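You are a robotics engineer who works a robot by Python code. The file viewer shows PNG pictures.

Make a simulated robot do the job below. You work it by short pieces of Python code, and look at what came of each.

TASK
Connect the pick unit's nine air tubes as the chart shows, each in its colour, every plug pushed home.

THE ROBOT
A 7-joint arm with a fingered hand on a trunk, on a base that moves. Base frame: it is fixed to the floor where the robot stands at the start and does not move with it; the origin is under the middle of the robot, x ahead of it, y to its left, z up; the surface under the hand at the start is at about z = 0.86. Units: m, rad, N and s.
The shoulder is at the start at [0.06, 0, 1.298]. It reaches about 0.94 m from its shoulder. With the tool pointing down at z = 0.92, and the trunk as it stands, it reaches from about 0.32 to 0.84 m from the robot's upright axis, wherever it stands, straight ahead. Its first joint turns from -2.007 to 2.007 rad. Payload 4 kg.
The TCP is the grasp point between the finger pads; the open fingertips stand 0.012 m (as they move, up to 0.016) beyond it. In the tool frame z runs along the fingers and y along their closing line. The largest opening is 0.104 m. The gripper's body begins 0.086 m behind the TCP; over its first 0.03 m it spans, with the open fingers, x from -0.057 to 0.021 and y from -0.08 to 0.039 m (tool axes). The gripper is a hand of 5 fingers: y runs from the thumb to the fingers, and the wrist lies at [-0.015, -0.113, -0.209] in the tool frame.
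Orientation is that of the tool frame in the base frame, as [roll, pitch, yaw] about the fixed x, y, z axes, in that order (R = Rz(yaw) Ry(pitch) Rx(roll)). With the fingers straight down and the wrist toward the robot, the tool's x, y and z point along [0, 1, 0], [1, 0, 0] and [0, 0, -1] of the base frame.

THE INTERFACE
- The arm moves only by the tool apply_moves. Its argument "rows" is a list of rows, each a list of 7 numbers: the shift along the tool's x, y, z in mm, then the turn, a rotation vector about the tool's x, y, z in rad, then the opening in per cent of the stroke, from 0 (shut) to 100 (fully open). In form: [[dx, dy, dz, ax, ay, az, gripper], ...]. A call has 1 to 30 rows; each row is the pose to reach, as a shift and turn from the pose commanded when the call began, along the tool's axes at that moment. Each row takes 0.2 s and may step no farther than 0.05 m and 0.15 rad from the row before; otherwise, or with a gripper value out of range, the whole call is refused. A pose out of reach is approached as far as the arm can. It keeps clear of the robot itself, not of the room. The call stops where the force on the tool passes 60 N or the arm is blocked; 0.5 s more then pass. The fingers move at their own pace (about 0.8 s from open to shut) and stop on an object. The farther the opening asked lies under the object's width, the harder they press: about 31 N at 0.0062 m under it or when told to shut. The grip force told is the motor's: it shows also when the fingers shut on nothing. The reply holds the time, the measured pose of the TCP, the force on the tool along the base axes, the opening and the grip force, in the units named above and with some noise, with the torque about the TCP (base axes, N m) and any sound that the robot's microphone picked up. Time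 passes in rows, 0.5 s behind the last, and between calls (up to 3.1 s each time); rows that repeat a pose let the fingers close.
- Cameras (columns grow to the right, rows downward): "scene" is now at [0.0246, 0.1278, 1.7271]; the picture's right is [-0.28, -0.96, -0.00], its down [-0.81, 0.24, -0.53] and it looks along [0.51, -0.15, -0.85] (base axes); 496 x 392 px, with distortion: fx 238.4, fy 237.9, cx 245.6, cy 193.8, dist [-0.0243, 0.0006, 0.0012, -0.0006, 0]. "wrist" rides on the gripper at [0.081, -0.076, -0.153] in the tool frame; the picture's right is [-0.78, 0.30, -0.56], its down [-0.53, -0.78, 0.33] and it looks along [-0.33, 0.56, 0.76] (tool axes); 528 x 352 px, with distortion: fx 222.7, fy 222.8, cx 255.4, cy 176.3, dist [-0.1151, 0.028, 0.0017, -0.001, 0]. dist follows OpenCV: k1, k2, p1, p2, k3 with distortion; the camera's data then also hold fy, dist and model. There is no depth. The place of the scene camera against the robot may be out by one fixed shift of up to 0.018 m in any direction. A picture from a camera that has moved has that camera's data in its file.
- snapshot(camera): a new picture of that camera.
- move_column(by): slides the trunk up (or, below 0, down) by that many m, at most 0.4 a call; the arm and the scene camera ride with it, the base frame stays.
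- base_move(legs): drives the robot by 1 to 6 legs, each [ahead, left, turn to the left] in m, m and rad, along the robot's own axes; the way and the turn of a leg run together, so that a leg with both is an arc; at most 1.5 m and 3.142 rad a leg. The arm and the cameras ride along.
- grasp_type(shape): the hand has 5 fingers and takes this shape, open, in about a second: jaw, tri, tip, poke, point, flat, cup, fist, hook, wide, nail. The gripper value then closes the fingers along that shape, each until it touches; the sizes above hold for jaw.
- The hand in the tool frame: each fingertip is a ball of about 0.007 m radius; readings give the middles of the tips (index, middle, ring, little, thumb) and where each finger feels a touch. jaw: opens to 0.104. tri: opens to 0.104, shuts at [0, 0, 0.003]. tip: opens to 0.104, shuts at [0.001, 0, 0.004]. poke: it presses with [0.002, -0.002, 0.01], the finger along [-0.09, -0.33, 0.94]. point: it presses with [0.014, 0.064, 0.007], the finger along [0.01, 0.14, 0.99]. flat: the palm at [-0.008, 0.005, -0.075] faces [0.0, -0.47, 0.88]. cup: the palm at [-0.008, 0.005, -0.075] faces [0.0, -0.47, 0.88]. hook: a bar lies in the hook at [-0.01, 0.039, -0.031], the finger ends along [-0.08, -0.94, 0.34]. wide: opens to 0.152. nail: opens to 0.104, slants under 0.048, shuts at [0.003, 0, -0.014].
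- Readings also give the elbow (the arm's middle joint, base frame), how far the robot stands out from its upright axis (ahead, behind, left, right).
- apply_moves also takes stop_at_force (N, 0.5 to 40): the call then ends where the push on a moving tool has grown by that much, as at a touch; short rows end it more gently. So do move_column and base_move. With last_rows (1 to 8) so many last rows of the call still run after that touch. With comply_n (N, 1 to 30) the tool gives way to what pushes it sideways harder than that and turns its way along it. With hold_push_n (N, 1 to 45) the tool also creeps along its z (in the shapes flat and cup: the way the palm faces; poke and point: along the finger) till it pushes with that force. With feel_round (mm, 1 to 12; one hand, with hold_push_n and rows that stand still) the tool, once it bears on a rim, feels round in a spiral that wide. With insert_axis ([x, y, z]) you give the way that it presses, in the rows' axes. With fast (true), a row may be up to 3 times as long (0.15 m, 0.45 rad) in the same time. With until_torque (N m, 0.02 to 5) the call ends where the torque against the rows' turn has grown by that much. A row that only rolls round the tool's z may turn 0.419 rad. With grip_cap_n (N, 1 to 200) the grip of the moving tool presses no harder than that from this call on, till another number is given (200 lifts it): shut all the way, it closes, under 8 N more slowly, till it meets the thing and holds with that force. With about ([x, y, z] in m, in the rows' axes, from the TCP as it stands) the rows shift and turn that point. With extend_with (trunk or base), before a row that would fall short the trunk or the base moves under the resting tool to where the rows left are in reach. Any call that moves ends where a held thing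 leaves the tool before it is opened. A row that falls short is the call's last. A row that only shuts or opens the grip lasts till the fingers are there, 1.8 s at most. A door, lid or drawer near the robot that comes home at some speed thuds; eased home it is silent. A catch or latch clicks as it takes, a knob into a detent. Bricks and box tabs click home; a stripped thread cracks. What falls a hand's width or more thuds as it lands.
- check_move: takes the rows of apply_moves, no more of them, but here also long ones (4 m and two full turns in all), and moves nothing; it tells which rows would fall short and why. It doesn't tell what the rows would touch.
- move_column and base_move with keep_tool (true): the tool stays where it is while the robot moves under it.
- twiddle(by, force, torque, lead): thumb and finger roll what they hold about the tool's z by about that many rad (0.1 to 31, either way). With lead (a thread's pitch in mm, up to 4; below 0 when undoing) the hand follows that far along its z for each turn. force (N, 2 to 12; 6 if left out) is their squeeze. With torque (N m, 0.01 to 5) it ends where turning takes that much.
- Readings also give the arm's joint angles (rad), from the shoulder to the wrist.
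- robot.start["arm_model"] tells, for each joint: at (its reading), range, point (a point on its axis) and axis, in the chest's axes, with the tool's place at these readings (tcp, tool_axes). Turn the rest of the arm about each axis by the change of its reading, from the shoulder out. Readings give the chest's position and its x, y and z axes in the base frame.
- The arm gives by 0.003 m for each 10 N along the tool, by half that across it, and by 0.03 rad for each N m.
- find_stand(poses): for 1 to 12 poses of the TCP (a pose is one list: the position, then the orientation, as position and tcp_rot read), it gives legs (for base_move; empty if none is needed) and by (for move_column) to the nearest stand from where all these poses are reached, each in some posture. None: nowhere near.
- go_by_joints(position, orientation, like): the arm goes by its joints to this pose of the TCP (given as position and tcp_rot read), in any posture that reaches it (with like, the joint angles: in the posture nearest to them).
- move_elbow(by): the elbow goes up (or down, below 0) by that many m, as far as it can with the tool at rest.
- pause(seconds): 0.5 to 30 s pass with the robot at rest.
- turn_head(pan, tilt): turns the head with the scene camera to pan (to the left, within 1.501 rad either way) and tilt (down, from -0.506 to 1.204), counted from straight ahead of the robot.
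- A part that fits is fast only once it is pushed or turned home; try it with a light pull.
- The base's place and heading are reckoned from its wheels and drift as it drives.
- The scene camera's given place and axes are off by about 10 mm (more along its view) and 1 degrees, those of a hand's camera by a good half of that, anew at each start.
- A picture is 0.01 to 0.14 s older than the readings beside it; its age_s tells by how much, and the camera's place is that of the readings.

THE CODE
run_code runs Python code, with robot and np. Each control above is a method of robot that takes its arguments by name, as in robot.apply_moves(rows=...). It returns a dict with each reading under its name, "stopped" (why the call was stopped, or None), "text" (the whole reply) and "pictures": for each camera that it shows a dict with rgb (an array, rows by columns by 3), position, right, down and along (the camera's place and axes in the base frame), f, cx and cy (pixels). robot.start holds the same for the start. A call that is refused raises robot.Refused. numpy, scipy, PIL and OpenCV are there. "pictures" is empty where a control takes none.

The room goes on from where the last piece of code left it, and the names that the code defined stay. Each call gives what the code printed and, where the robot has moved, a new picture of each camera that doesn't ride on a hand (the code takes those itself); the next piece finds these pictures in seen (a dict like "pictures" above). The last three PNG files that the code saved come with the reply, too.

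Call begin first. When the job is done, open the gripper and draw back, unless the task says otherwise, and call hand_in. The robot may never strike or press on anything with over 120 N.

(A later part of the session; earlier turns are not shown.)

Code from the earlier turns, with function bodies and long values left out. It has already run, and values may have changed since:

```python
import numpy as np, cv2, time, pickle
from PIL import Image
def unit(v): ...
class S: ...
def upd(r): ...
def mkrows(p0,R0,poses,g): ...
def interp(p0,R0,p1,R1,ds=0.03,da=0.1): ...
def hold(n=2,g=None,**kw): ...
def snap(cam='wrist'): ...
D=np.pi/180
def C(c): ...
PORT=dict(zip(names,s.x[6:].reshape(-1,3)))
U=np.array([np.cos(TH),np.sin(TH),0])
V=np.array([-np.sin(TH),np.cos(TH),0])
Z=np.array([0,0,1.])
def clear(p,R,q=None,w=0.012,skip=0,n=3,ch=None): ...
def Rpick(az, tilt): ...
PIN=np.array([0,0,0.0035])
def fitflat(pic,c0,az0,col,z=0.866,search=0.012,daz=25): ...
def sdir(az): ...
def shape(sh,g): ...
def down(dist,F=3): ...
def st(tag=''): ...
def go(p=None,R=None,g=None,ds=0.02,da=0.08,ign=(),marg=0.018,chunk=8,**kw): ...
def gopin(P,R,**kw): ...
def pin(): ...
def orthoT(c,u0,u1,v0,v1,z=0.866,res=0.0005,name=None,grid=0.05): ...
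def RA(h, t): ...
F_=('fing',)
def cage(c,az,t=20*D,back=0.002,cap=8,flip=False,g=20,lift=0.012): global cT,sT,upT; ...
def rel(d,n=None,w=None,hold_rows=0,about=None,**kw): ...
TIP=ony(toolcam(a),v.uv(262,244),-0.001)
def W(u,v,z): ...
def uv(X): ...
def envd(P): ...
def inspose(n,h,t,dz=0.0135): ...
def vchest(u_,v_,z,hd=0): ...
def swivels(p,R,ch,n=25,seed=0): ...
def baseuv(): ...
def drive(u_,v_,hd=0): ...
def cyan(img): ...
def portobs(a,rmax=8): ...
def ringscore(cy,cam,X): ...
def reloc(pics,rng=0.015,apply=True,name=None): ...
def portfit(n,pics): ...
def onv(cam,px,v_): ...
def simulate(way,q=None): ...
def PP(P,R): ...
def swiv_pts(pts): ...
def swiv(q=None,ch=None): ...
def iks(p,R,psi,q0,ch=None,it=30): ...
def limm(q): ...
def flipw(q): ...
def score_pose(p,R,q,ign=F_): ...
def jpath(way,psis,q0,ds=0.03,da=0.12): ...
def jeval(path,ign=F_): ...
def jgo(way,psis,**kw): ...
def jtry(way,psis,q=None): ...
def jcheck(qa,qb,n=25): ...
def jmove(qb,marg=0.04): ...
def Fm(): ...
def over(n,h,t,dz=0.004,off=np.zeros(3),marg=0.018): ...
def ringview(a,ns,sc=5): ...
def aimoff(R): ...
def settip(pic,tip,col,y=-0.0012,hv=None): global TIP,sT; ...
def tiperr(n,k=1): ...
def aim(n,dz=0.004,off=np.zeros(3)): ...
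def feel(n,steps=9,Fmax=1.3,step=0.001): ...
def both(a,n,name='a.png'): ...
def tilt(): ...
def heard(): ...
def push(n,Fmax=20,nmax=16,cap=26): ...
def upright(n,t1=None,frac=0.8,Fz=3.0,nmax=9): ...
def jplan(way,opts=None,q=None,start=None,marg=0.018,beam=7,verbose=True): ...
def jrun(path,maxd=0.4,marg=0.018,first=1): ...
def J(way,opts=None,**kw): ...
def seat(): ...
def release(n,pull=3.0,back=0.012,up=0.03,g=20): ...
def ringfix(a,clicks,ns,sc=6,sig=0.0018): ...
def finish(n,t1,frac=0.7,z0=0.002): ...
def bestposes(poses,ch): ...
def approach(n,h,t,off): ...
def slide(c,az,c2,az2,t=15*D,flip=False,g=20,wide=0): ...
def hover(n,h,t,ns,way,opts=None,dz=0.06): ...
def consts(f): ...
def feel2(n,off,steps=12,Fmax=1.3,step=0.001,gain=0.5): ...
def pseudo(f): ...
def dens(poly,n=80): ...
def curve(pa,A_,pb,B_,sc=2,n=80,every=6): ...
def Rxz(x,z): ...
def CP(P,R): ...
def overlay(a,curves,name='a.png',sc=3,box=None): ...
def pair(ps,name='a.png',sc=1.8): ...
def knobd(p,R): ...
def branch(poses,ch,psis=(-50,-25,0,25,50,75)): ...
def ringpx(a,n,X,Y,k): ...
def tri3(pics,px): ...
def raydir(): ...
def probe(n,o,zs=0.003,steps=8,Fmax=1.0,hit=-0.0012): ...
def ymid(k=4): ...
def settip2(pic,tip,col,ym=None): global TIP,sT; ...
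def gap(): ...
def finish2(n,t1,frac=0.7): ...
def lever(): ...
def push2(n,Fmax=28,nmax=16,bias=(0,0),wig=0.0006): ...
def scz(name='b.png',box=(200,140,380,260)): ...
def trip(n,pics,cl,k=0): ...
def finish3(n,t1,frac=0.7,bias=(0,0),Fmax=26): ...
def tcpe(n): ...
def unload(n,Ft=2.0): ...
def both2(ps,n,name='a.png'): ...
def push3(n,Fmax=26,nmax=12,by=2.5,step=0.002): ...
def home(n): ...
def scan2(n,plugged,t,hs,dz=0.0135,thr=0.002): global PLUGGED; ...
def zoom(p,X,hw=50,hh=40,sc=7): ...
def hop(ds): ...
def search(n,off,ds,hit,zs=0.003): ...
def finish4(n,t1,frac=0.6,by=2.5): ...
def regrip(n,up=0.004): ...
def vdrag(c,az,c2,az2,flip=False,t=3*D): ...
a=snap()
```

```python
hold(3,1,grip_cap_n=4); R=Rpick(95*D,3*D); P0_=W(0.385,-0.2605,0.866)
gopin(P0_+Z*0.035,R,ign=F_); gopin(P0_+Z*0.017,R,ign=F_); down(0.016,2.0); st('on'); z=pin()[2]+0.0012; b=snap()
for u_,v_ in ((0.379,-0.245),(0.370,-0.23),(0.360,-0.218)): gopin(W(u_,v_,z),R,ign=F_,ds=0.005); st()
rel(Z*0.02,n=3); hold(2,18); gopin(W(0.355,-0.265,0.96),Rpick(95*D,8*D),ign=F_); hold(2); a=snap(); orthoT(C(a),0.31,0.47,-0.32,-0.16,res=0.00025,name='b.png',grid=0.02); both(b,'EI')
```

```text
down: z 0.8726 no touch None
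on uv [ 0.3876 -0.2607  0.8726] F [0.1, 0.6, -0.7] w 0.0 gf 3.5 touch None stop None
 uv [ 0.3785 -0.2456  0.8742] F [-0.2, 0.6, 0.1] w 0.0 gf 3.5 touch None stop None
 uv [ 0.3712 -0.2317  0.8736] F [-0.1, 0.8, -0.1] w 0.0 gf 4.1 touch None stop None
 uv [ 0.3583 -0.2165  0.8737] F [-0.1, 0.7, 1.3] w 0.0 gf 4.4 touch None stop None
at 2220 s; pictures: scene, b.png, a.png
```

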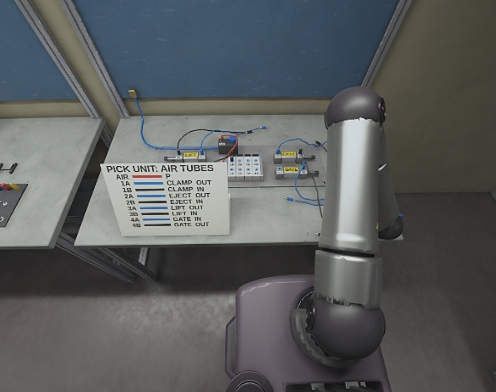

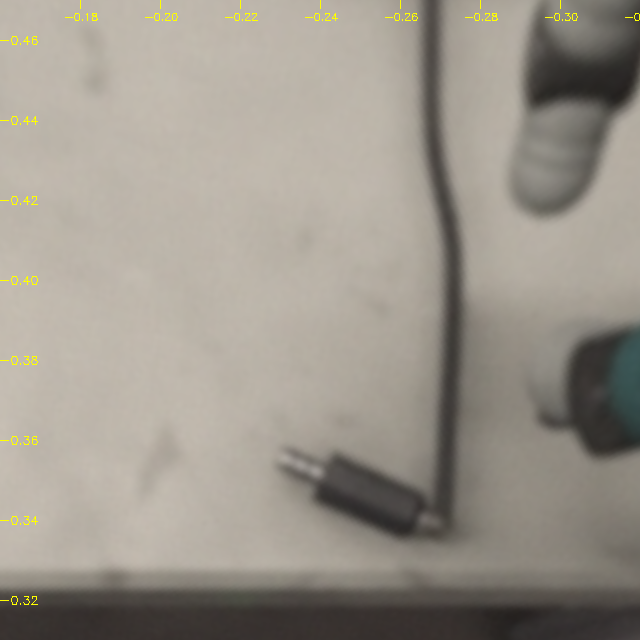

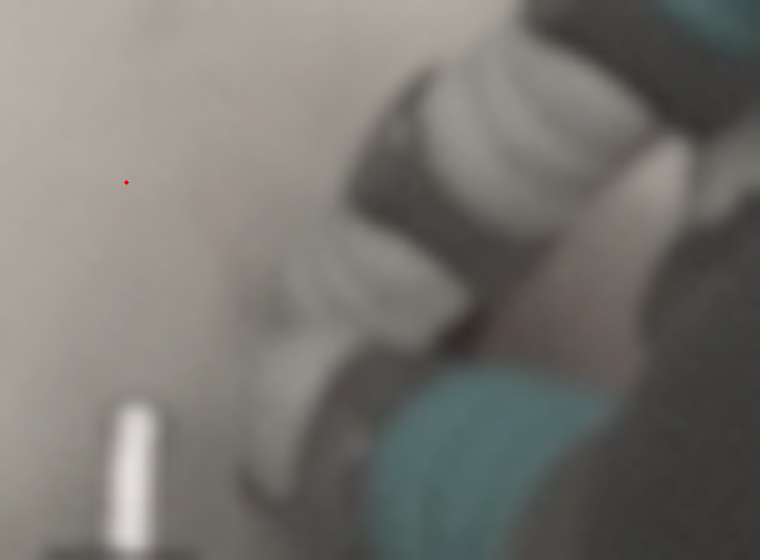

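```python
slide(W(0.3472,-0.250,0.866),67*D,W(0.365,-0.215,0.866),100*D,t=8*D,g=16)
shape('nail',20); gopin(W(0.36,-0.235,0.945),Rpick(100*D,12*D),ign=F_); hold(2); a=snap(); orthoT(C(a),0.31,0.45,-0.30,-0.16,res=0.0002,name='b.png',grid=0.02)
c,az=fitflat(a,W(0.355,-0.22,0.866),100*D,'black',z=0.866,search=0.025,daz=40)[:2]; print(uv(c),az/D)
```

```text
down: z 0.8707 stopped None
slide uv [ 0.3485 -0.2519  0.8716] F [-0.41, -0.2, 0.96] w 0.0085 gf 3.7 touch [[0.0013, 0.0059, 0.0075], None, None, None, [-0.001, -0.0075, 0.0054]] stop None
slid uv [ 0.3631 -0.2147  0.8735] F [-0.2, -0.2, 1.0] w 0.0077 gf 3.5 touch [[0.0009, 0.0061, 0.0076], None, None, None, [0.0008, -0.006, 0.0063]] stop None
[ 0.3592 -0.2203  0.866 ] 69.97781317933291
at 2240 s; pictures: scene, b.png
```

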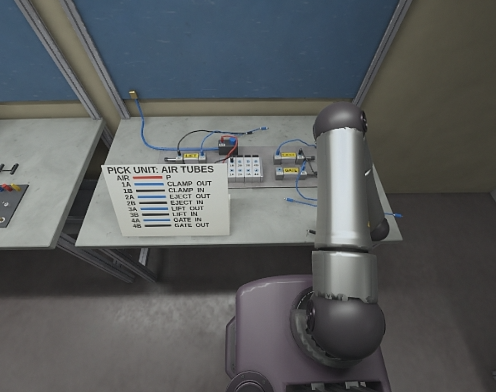

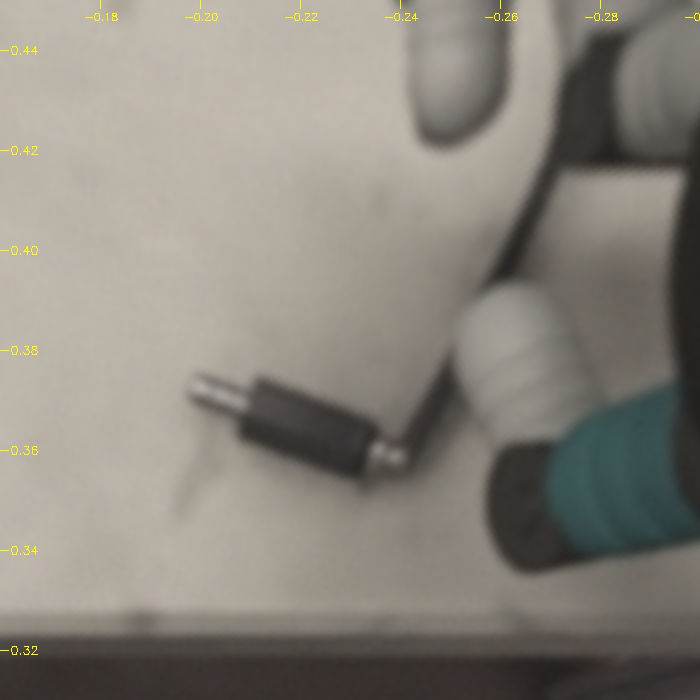

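```python
c=W(0.3645,-0.2215,0.866); az=71*D
cage(c,az,t=14*D,back=0.004); seat(); hold(1,0,grip_cap_n=22); gopin(pin()+Z*0.04+U*0.005,S.R,ign=F_,ds=0.012); hold(1); st(); b=snap(); print(S.q)
J([PP(W(0.39,-0.22,1.0),Rpick(130*D,5*D)),PP(W(0.46,-0.22,1.16),RA(0,35*D)),PP(W(0.53,-0.18,1.22),RA(12*D,55*D))]); hold(2); st(); a=snap(); both2([b,a],'2B'); pair([a],'c.png'); scz(box=(220,100,400,250)); print(S.q,swiv()/D)
```

```text
down: z 0.8537 stopped [None, None, None, None, [-0.0018, -0.02, -0.0075]]
  pin z 0.8684976351861207 [None, None, None, None, [-0.002, -0.0198, -0.007]]
shut uv [ 0.3643 -0.2258  0.8532] F [0.02, -0.28, 2.35] w 0.0105 gf 4.7 touch [[0.0051, 0.0063, -0.0124], None, None, None, [0.001, -0.0087, -0.0129]] stop None
up uv [ 0.3644 -0.2257  0.8646] F [-0.02, 0.07, -0.21] w 0.0071 gf 3.7 touch [[0.0025, 0.0052, -0.01], None, None, None, [0.0019, -0.0071, -0.0114]] stop None
seated uv [ 0.3644 -0.2257  0.8646] F [-0.1, 0.08, -0.08] w 0.0064 gf 6.7 touch [[0.0039, 0.0043, -0.0093], None, None, None, [0.0031, -0.0072, -0.0098]] stop None
 uv [ 0.3686 -0.2246  0.903 ] F [-0.35, -0.09, -0.52] w 0.0064 gf 10.0 touch [[0.0017, 0.004, -0.009], None, None, None, [0.0017, -0.0089, -0.0095]] stop None
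[ 0.108  1.302 -0.438  2.121 -0.522 -1.077  0.782]
plan psi [-32. -25. -25. -25.] clr (0.064, 'self', '', 0) lim 0.51 q1 [ 0.03  0.75 -0.67  1.75 -1.56 -1.5  -0.38]
 uv [ 0.5441 -0.1768  1.2142] F [-0.19, -0.14, 0.0] w 0.0059 gf 10.2 touch [[0.0027, 0.0037, -0.009], None, None, None, [0.003, -0.007, -0.0099]] stop None
[ 0.049  0.733 -0.635  1.752 -1.574 -1.482 -0.382] -23.473925678178283
at 2267 s; pictures: scene, a.png, c.png, b.png
```

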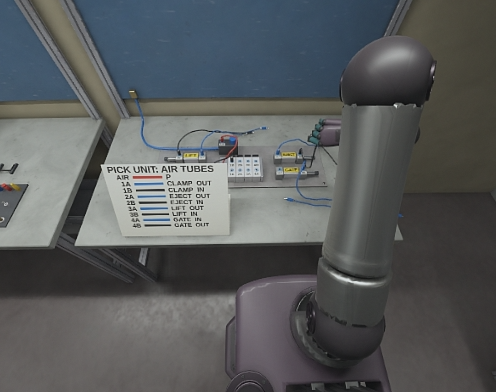

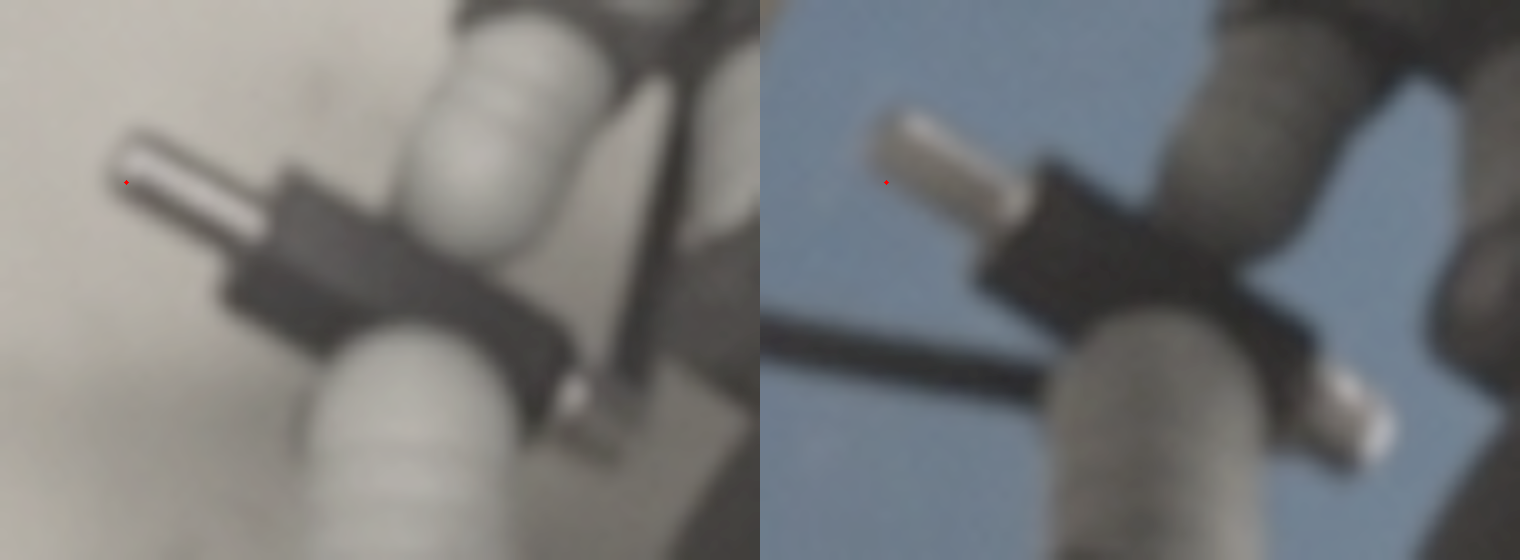

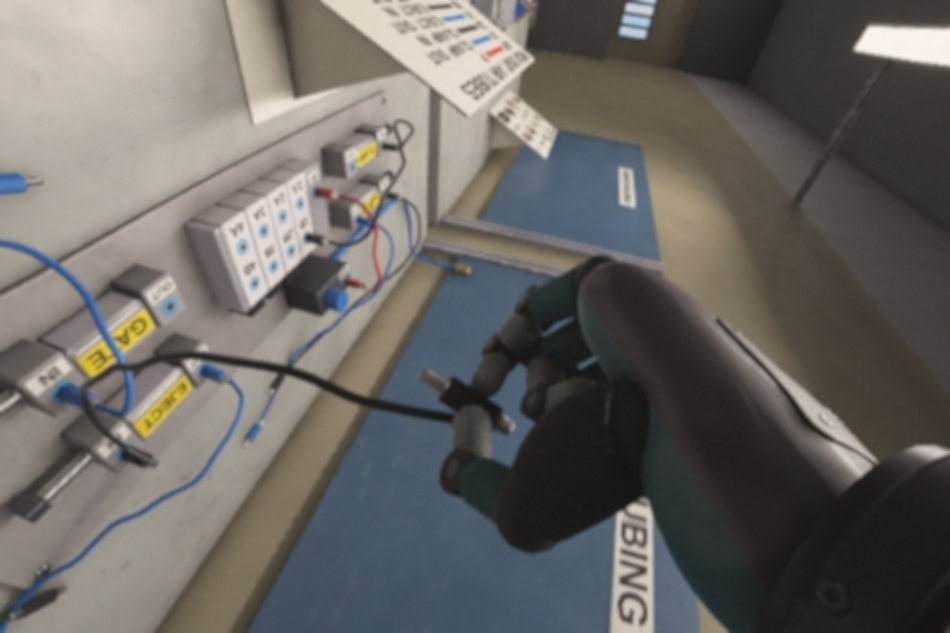

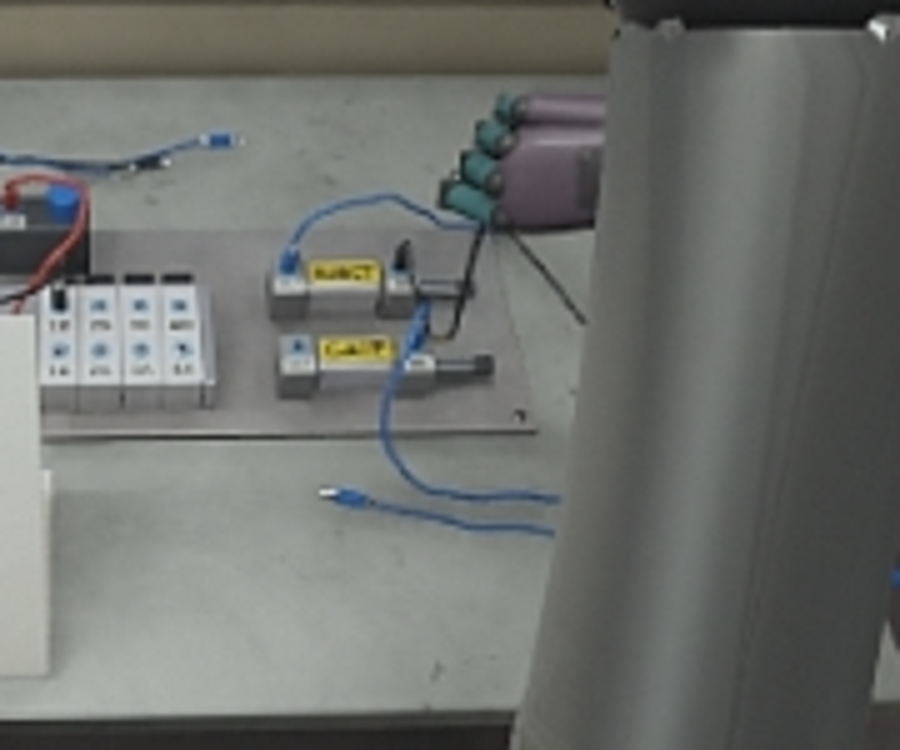

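```python
drive(0.06,-0.10); st()
J([PP(W(0.72,-0.13,1.25),RA(15*D,55*D)),PP(W(0.72,0.0,1.20),RA(20*D,55*D))]); hold(2); st(); b=snap(); scz(box=(200,100,380,250),name='c.png')
J([PP(W(0.685,0.04,1.07),RA(22*D,55*D))]); hold(3); st(); v1=snap(); pair([b,v1]); scz(box=(200,100,380,250)); print(S.q,swiv()/D)
```

```text
base (array([ 0.0592, -0.0979]), np.float64(-0.0007761293469296382)) None
 uv [ 0.6462 -0.1771  1.2148] F [-0.1, 0.3, 0.5] w 0.0059 gf 9.8 touch [[0.0017, 0.0041, -0.0097], None, None, None, [0.0043, -0.0065, -0.0101]] stop None
plan psi [-24. -25. -25.] clr (0.1584, 'self', '', 7) lim 0.54 q1 [-0.28  0.87 -0.58  1.54 -1.4  -1.3  -0.23]
 uv [0.7329 0.0042 1.1932] F [0.0, 0.07, -0.1] w 0.006 gf 10.1 touch [[0.0028, 0.0032, -0.0086], None, None, None, [0.0028, -0.0071, -0.0105]] stop None
plan psi [-24. -25.] clr (0.1281, 'chart', 'h10', 4) lim 0.73 q1 [-0.3   1.1  -0.48  1.62 -1.21 -1.28 -0.52]
 uv [0.6979 0.0437 1.064 ] F [-0.07, -0.13, -0.26] w 0.006 gf 10.5 touch [[0.0033, 0.0035, -0.0097], None, None, None, [0.0036, -0.0069, -0.0108]] stop None
[-0.3    1.091 -0.476  1.62  -1.213 -1.279 -0.518] -24.909395507563286
at 2279 s; pictures: scene, c.png, a.png, b.png
```

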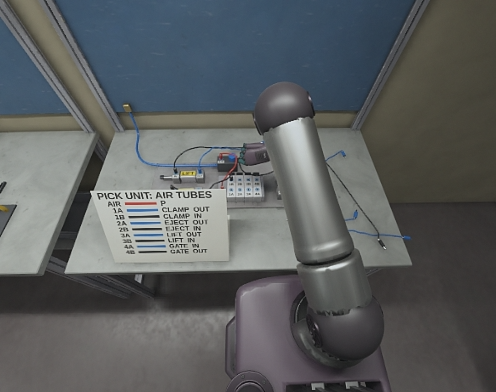

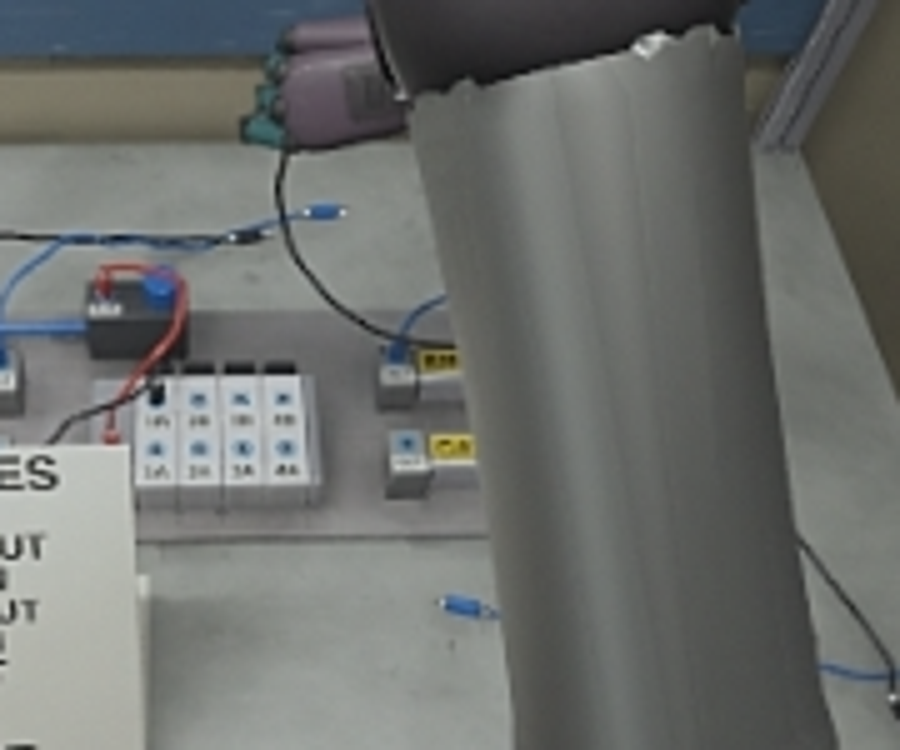

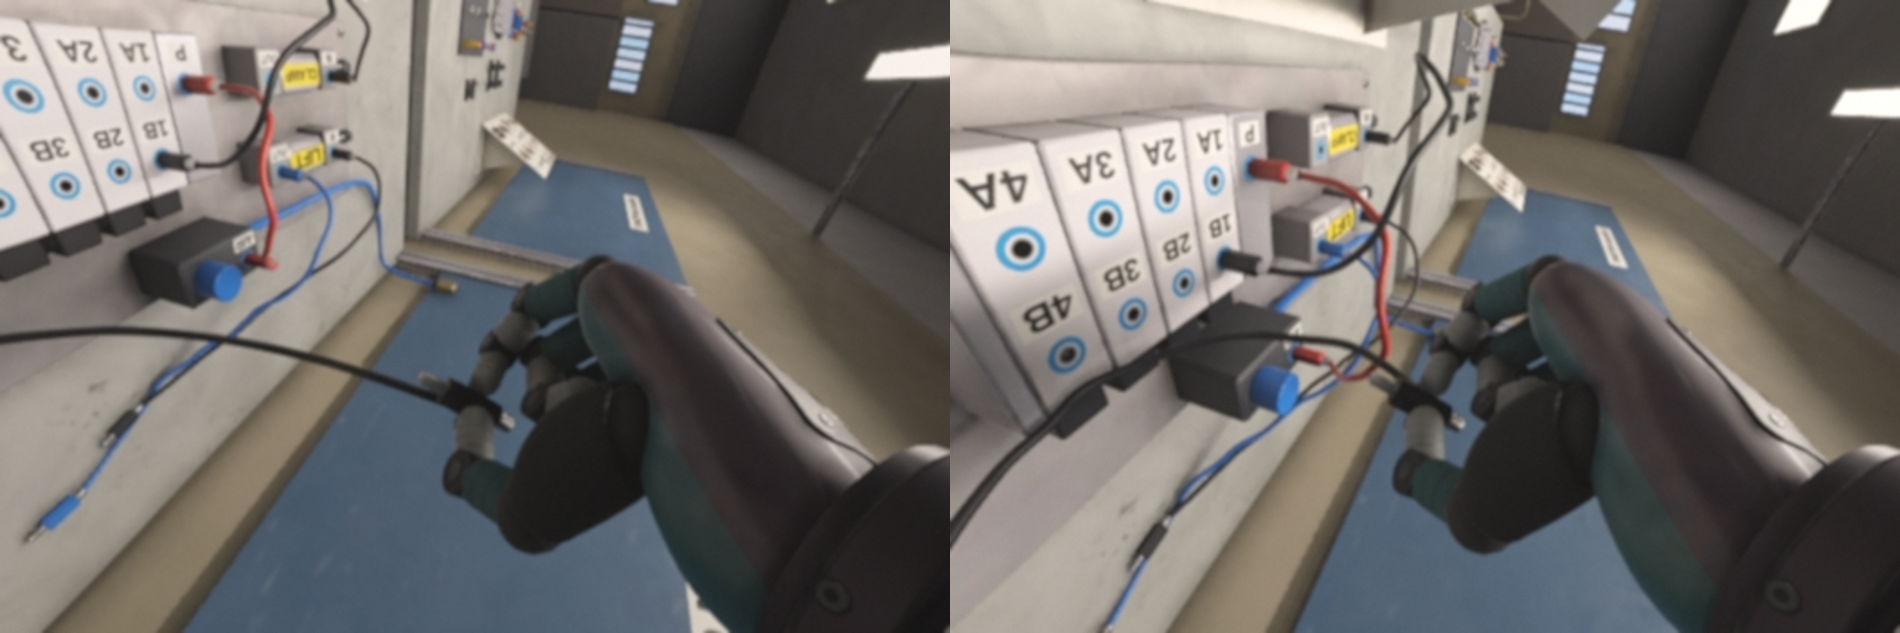

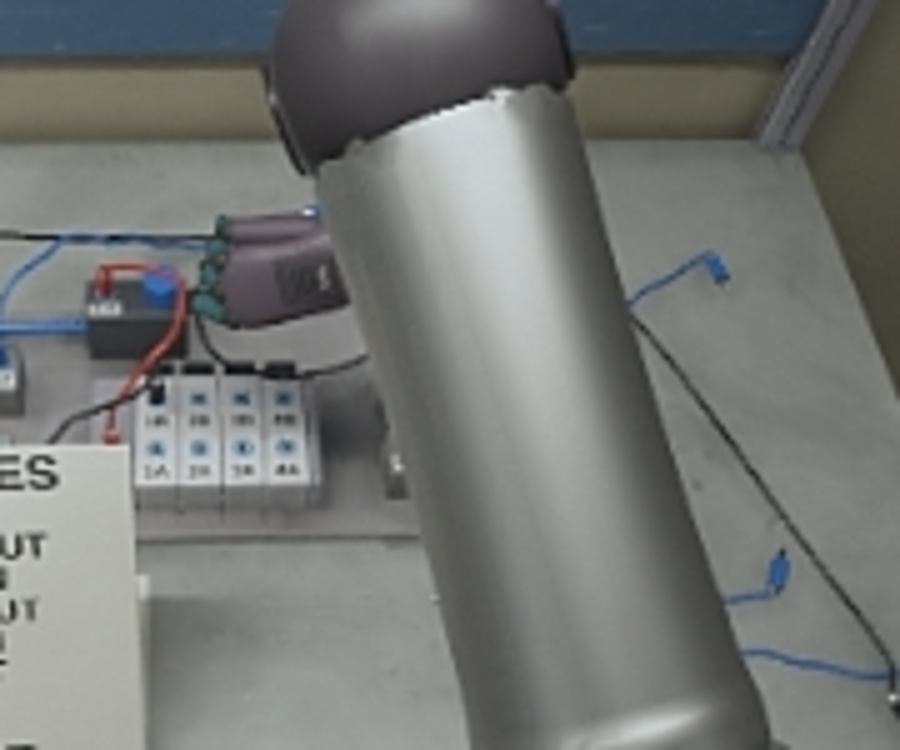

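```python
reloc([b,v1]); ns=['2B','3B','2A','1A']; S.n='2B'
a=hover('2B',23,72,ns,[],[(0,10,20)],dz=0.07); v2=a
Image.fromarray(np.vstack([ringview(v,ns,6) for v in (b,v1,v2)])).save('c.png'); pair([v2],'b.png')
```

```text
reloc mm,mm,deg [-2.2431  7.6691  0.5799] score 45.2 [['1A', '2A', '2B', '3B'], ['1A', '2A', '2B', '3A', '3B', '4A', '4B', 'CO']]
plan psi [-25.   0.] clr (0.0605, 'gate', 'h58', 3) lim 0.76 q1 [ 0.02  1.34 -0.    1.52 -1.18 -1.21 -1.11]
 uv [0.6929 0.0675 0.9835] F [0.23, -0.65, 0.56] w 0.0053 gf 11.2 touch [[0.0014, 0.0043, -0.0083], None, None, None, [0.0011, -0.0069, -0.0105]] stop None
[(0.0345, 'plug1B', 'h2'), (0.0408, 'gate', 'h58'), (0.0457, 'plugP', 'h6')] 0
at 2282 s; pictures: scene, a.png, c.png, b.png
```

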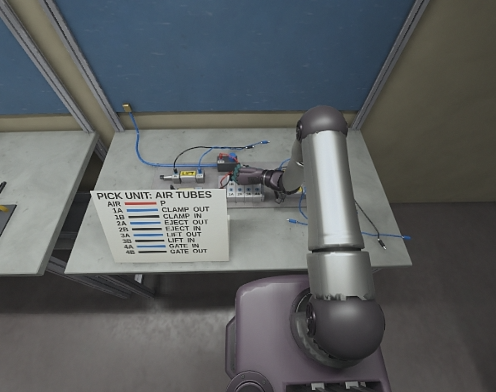

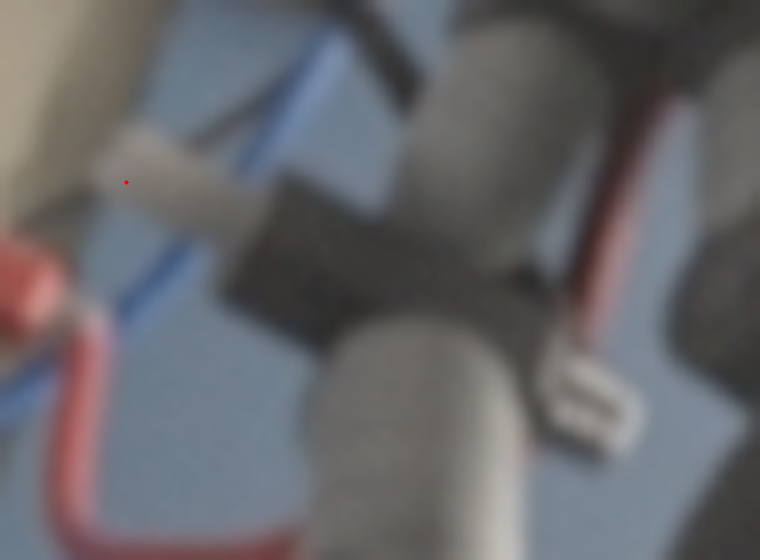

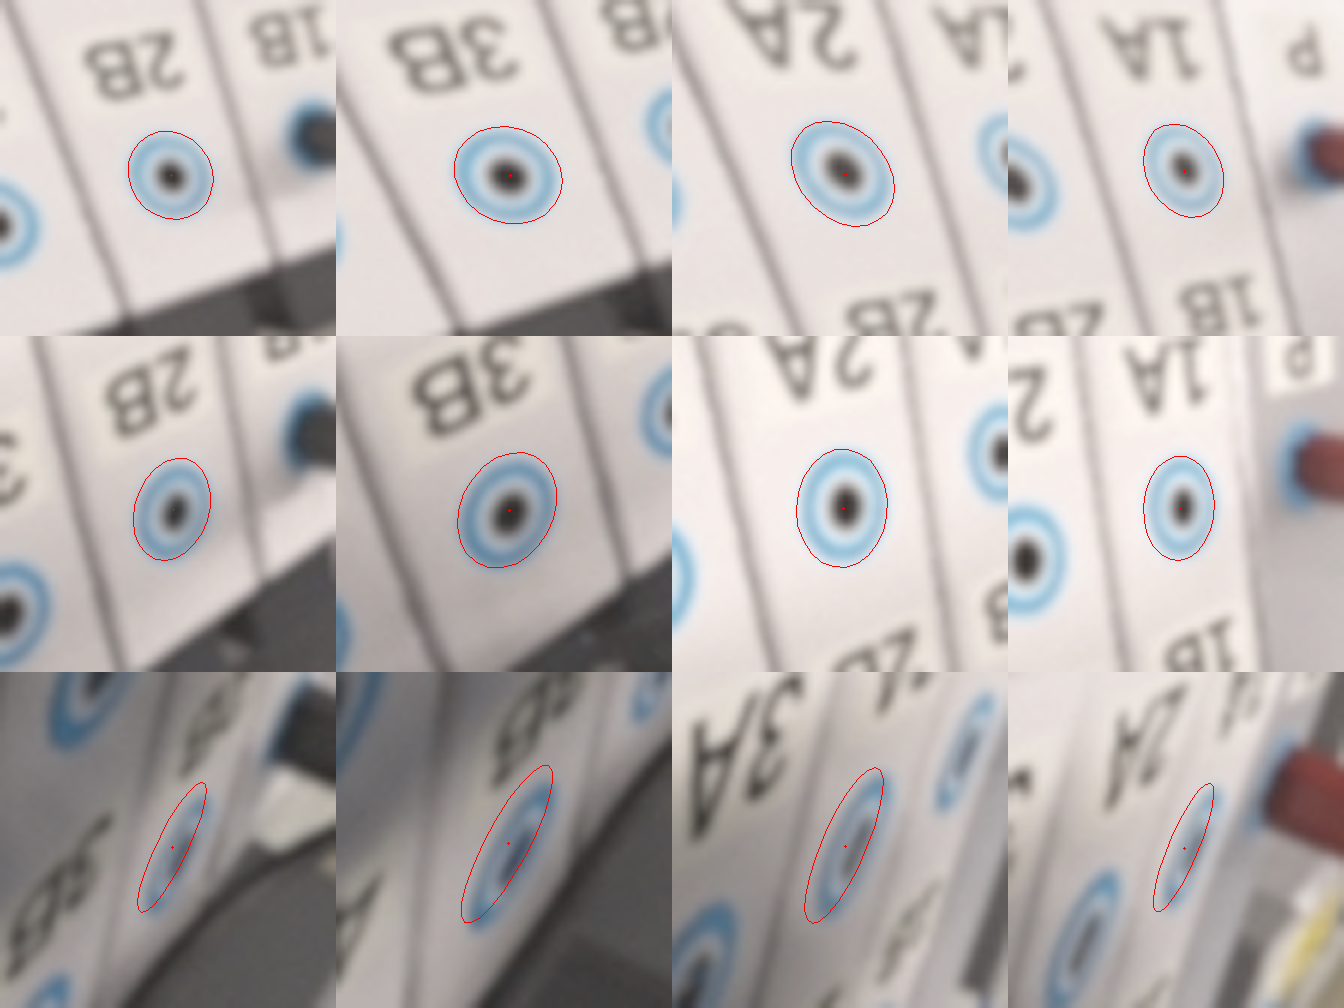

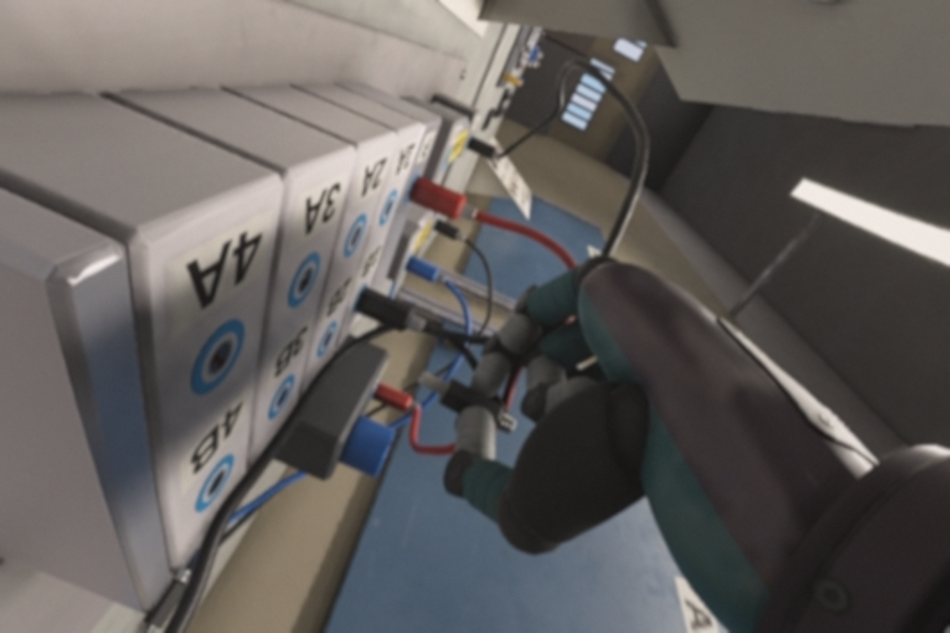

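```python
o3=trip('2B',[b,v1,v2],[(171,176),(175,176),(179,180)]); o4=ringfix(v2,{'2B':(179,180),'3B':(514,181),'2A':(854,176),'1A':(1191,177)},ns,sig=0.003)
settip2(v2,(103,150),(625,440)); off=(o3+o4)/2*[1,1,0]
R=RA(22*D,73*D); go(PORT['2B']+off+Z*0.013-R@TIP,R,ds=0.006,da=0.04,ign=F_,marg=0.012); hold(3); st(); a=snap(); both(a,'2B'); pair([a],'b.png'); print(clear(S.p,S.R,S.q))
```

```text
2B off [-0.3 -0.8  1.1] [array([ 0.1, -0. ]), array([-0. , -0.1]), array([-0.1,  0.1])]
offset mm [-0.8 -1.3  1.3] res [-0.   0.1  0.1 -0.3 -0.2  0.1  0.2  0.1 -0.2 -0.5  0.4]
ym -0.0014 TIP [ 0.0301 -0.0011 -0.0057] theta 84.4 len 0.0488 axis z -0.0084
 uv [0.6985 0.0718 0.9556] F [-0.06, -0.22, 0.75] w 0.0051 gf 10.7 touch [[0.0017, 0.0049, -0.0091], None, None, None, [0.0036, -0.007, -0.0101]] stop None
[(0.0079, 'plug1B', 'h2'), (0.0255, 'plugP', 'h6'), (0.0265, 'gate', 'h58')]
at 2286 s; pictures: scene, a.png, b.png
```

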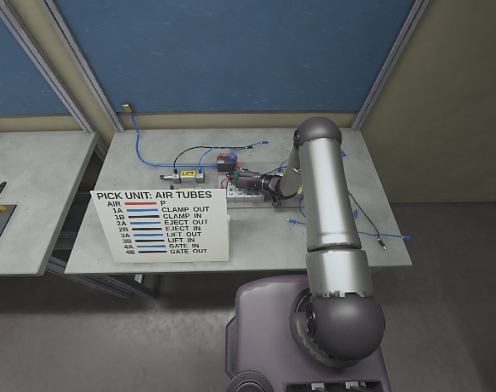

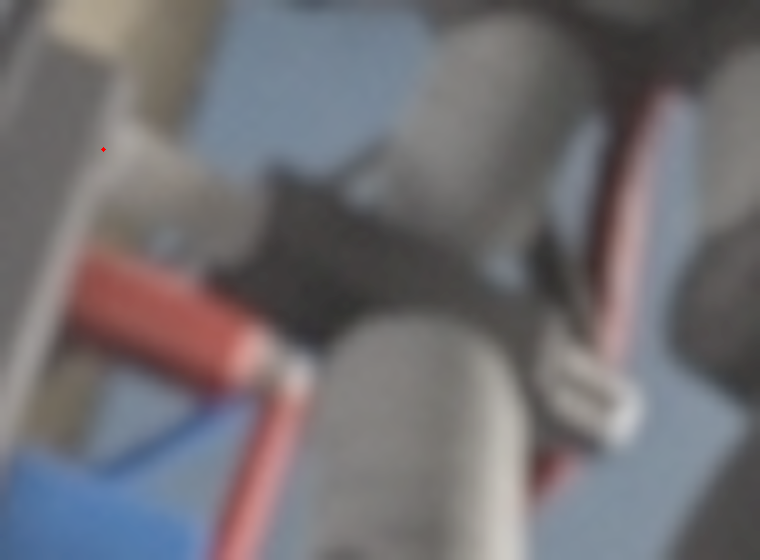

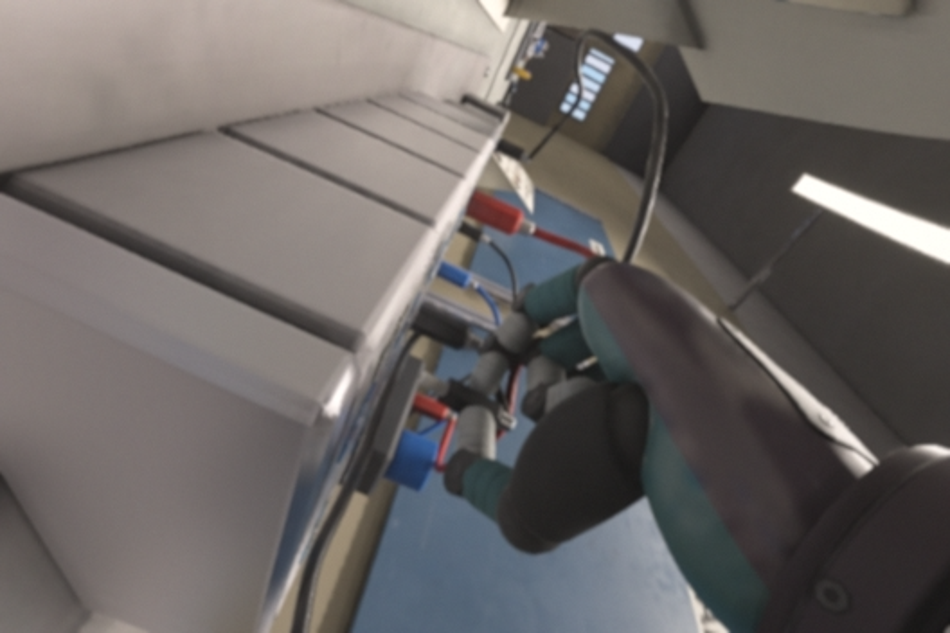

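```python
settip2(a,(101,147),(622,437),ym=-0.0014); hit=o3[2]-0.002
o=off+raydir()*-0.0035; ok,a=probe('2B',o,zs=0.005,steps=10,hit=hit)
if not ok: ok,a,o=search('2B',off,(-0.001,-0.006),hit=hit)
both(a,'2B'); print(ok,clear(S.p,S.R,S.q))
```

```text
ym -0.0014 TIP [ 0.0304 -0.0011 -0.0059] theta 84.4 len 0.0487 axis z -0.0086
aim err [-0.2 -1.  -0.5] F0 [-0.08 -0.56  0.41]
  feel cmd 4.0 [-0.6 -1.2  3. ] F [-0.1 -0.7  0.2] gf 11.3 w 0.0051
  feel cmd 3.0 [-0.7 -1.2  2.9] F [-0.1 -0.5  0.2] gf 10.8 w 0.0051
  feel cmd 2.0 [0.9 0.1 1.7] F [-0.3 -0.3  0.2] gf 10.5 w 0.0051
  feel cmd 1.0 [-0.9 -0.6 -0.2] F [-0.1 -0.3  0.5] gf 11.1 w 0.005
  feel cmd 0.0 [0.6 0.9 0.4] F [-0.1 -0.6  0.6] gf 10.5 w 0.005
  feel cmd -1.0 [-0.9  0.1 -1.8] F [-0.4 -0.6  0.8] gf 11.2 w 0.005
  feel cmd -2.0 [-0.3  1.1 -2.2] F [-0.6 -1.5  1.6] gf 24.1 w 0.0045
True [(0.0072, 'plug1B', 'h2'), (0.013, 'plate', 'h58'), (0.0181, 'manif', 'h3')]
at 2297 s; pictures: scene, a.png
```

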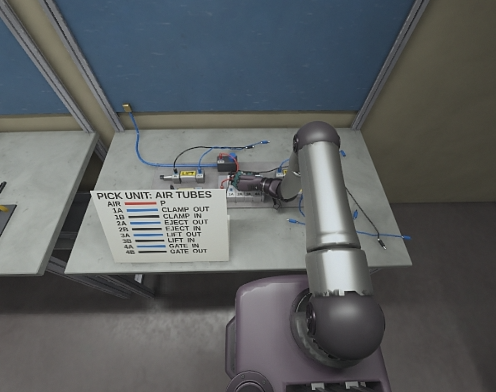

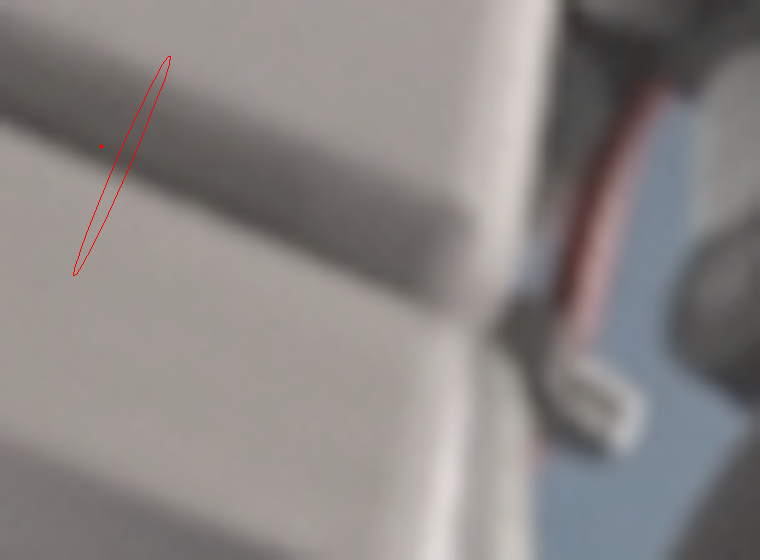

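```python
sT=unit(np.array([np.sin(77*D),np.sin(4*D),np.cos(77*D)]))
def finish5(n,t1,frac=0.6,by=2.5,up=0.004):
    upright(n,t1,frac=frac); F=Fm()
    if F[2]>6 or gap()<0.0175 or np.hypot(*F[:2])>6: print('not pushing',F,gap()); return False
    hold(2,0,grip_cap_n=32); z0=tcpe(n)[2]; ok=push3(n,Fmax=18,by=by); print('  clr',clear(S.p,S.R,S.q,n=2))
    if not ok and z0-tcpe(n)[2]>5.0:
        regrip(n,up); ok=push3(n,Fmax=24,by=by); print('  clr',clear(S.p,S.R,S.q,n=2))
    if ok: home(n)
    else: print('NO SNAP')
    return ok
ok=finish5('2B',69); a=snap(); pair([a]); print(ok)
```

```text
upright by [-1.4  0.7  0. ] tilt 72.8
  up [-2.4 -2.7 -2.3] F [ 0.2 -0.8  2.1] gf 10.4 w 0.0049 t 71.2
  up [-5.5 -2.8 -2.5] F [ 1.4 -0.9  3.2] gf 9.8 w 0.0041 t 69.6
  push [ 9.1  4.4 24.1] F [-0.2 -0.3  5. ] Fy -0.2 thumb x 0.0011 idx 0.0037 []
  push [ 9.4  4.2 21.2] F [-0.   0.1  8.4] Fy 0.1 thumb x 0.0011 idx 0.0037 []
  push [ 9.2  4.8 21.8] F [-1.7  1.  11.4] Fy 1.6 thumb x 0.0011 idx 0.0037 []
  push [ 8.9  6.1 20.1] F [-1.9  2.  12.8] Fy 2.5 thumb x 0.0 idx 0.0037 []
  push [ 8.2  5.  19.4] F [-1.9  2.6 13.8] Fy 3.1 thumb x 0.0 idx 0.0037 []
  push [ 9.3  4.4 18.5] F [-1.   1.6 16.6] Fy 1.8 thumb x -0.001 idx 0.0037 []
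  push [ 7.3  4.5 17. ] F [-1.3  1.9 19.6] Fy 2.2 thumb x -0.002 idx 0.0037 []
  clr [(0.0093, 'plug1B', 'h2'), (0.0109, 'manif', 'h3')]
  unl [ 7.3  4.4 17.2] [-1.5  1.8 14.1]
  unl [ 7.   4.2 17.5] [0.  1.5 9. ]
  unl [ 7.7  3.4 18.1] [0.3 0.2 2.2]
loose uv [0.6918 0.0686 0.9314] F [0.08, -0.01, -0.22] w 0.0125 gf 0.0 touch None stop None
[ 7.1  3.6 21.9] [-0.  -0.3  0.1]
shut [ 8.   3.7 21.4] [ 1.  -2.3 -0.1] [0.0041, 0.0092, -0.0119] [0.0034, -0.0116, -0.0135]
  push [ 8.3  3.8 21.2] F [ 0.3 -2.2  3.5] Fy -2.2 thumb x 0.0034 idx 0.0028 []
  push [ 8.3  2.  21.4] F [-1.3 -1.2  8. ] Fy -0.6 thumb x 0.0022 idx 0.0023 []
  push [ 8.3  1.8 21.1] F [-1.1  0.1 10.1] Fy 0.5 thumb x 0.0022 idx 0.0023 []
  push [ 7.   2.3 19.8] F [-2.5  1.7 12.4] Fy 2.5 thumb x 0.001 idx 0.0023 []
  push [ 8.3  2.4 18.5] F [-2.1  3.  11.9] Fy 3.5 thumb x 0.0005 idx 0.0023 []
  push [ 7.3  2.4 17.3] F [-2.8  2.4 14.2] Fy 3.2 thumb x -0.0004 idx 0.0023 []
  push [ 6.7  2.4 12.3] F [-2.3  1.7 12.6] Fy 2.4 thumb x -0.0004 idx 0.0023 ['heard: snap']
  clr [(0.0064, 'manif', 'h3'), (0.0109, 'plug1B', 'h2')]
  home? [-1.8  1.5 13.1] [ 6.6  2.4 11.9] []
  home? [-2.1  1.9 13.3] [ 6.6  2.4 11.9] []
  home? [-2.2  0.  15.5] [ 6.5  2.5 11.8] []
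True
at 2324 s; pictures: scene, a.png
```

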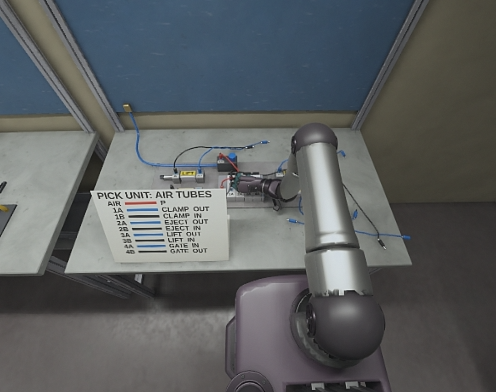

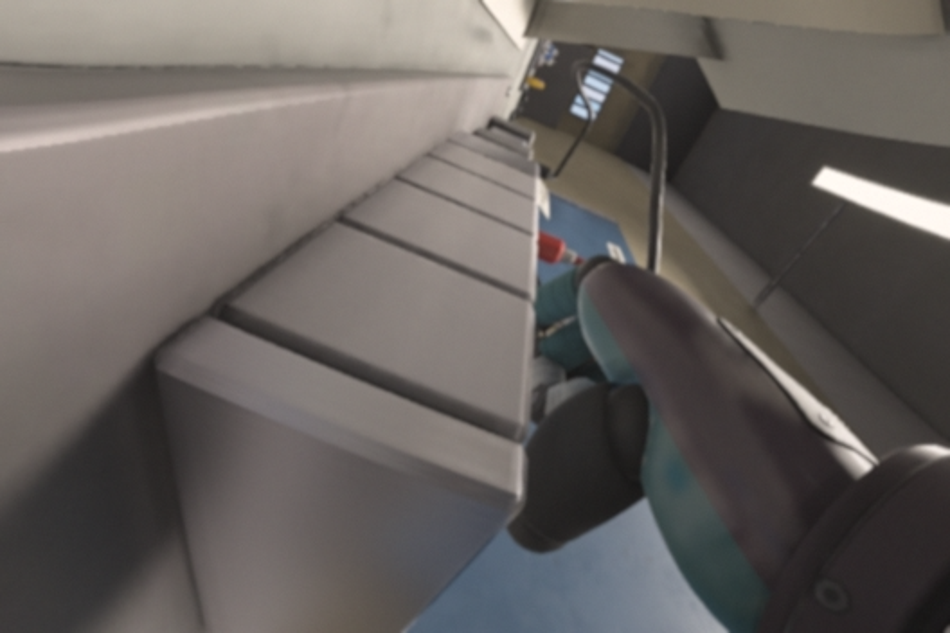

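```python
ok=release('2B',back=0.03,up=0.03,g=16); print(ok); hh=unit(S.R[:,2]*[1,1,0]); go(S.p-hh*0.025+Z*0.03-V*0.01,S.R,ds=0.008,ign=F_,marg=0.012); hold(1); st(); b=snap()
J([PP(W(0.62,-0.02,1.12),RA(22*D,50*D)),PP(W(0.68,-0.10,1.15),Rpick(150*D,0))]); hold(2); a=snap(); pair([b,a]); scz(box=(200,110,420,270))
```

```text
pull [-0.68  0.74 -4.14] steps 5 tip [ -7.1  -5.1 -11.7]
released uv [0.6634 0.0535 0.9592] F [0.3, 0.6, 0.3] w 0.0169 gf 0.1 touch None stop None
True
 uv [0.6415 0.0339 0.9897] F [-0.55, -0.15, 0.59] w 0.0169 gf 0.1 touch None stop None
plan psi [ -3.   0. -25.] clr (0.1074, 'chart', 'h34', 1) lim 0.81 q1 [-0.17  0.89 -0.58  1.43 -1.88 -1.12  1.18]
at 2345 s; pictures: scene, a.png, b.png
```

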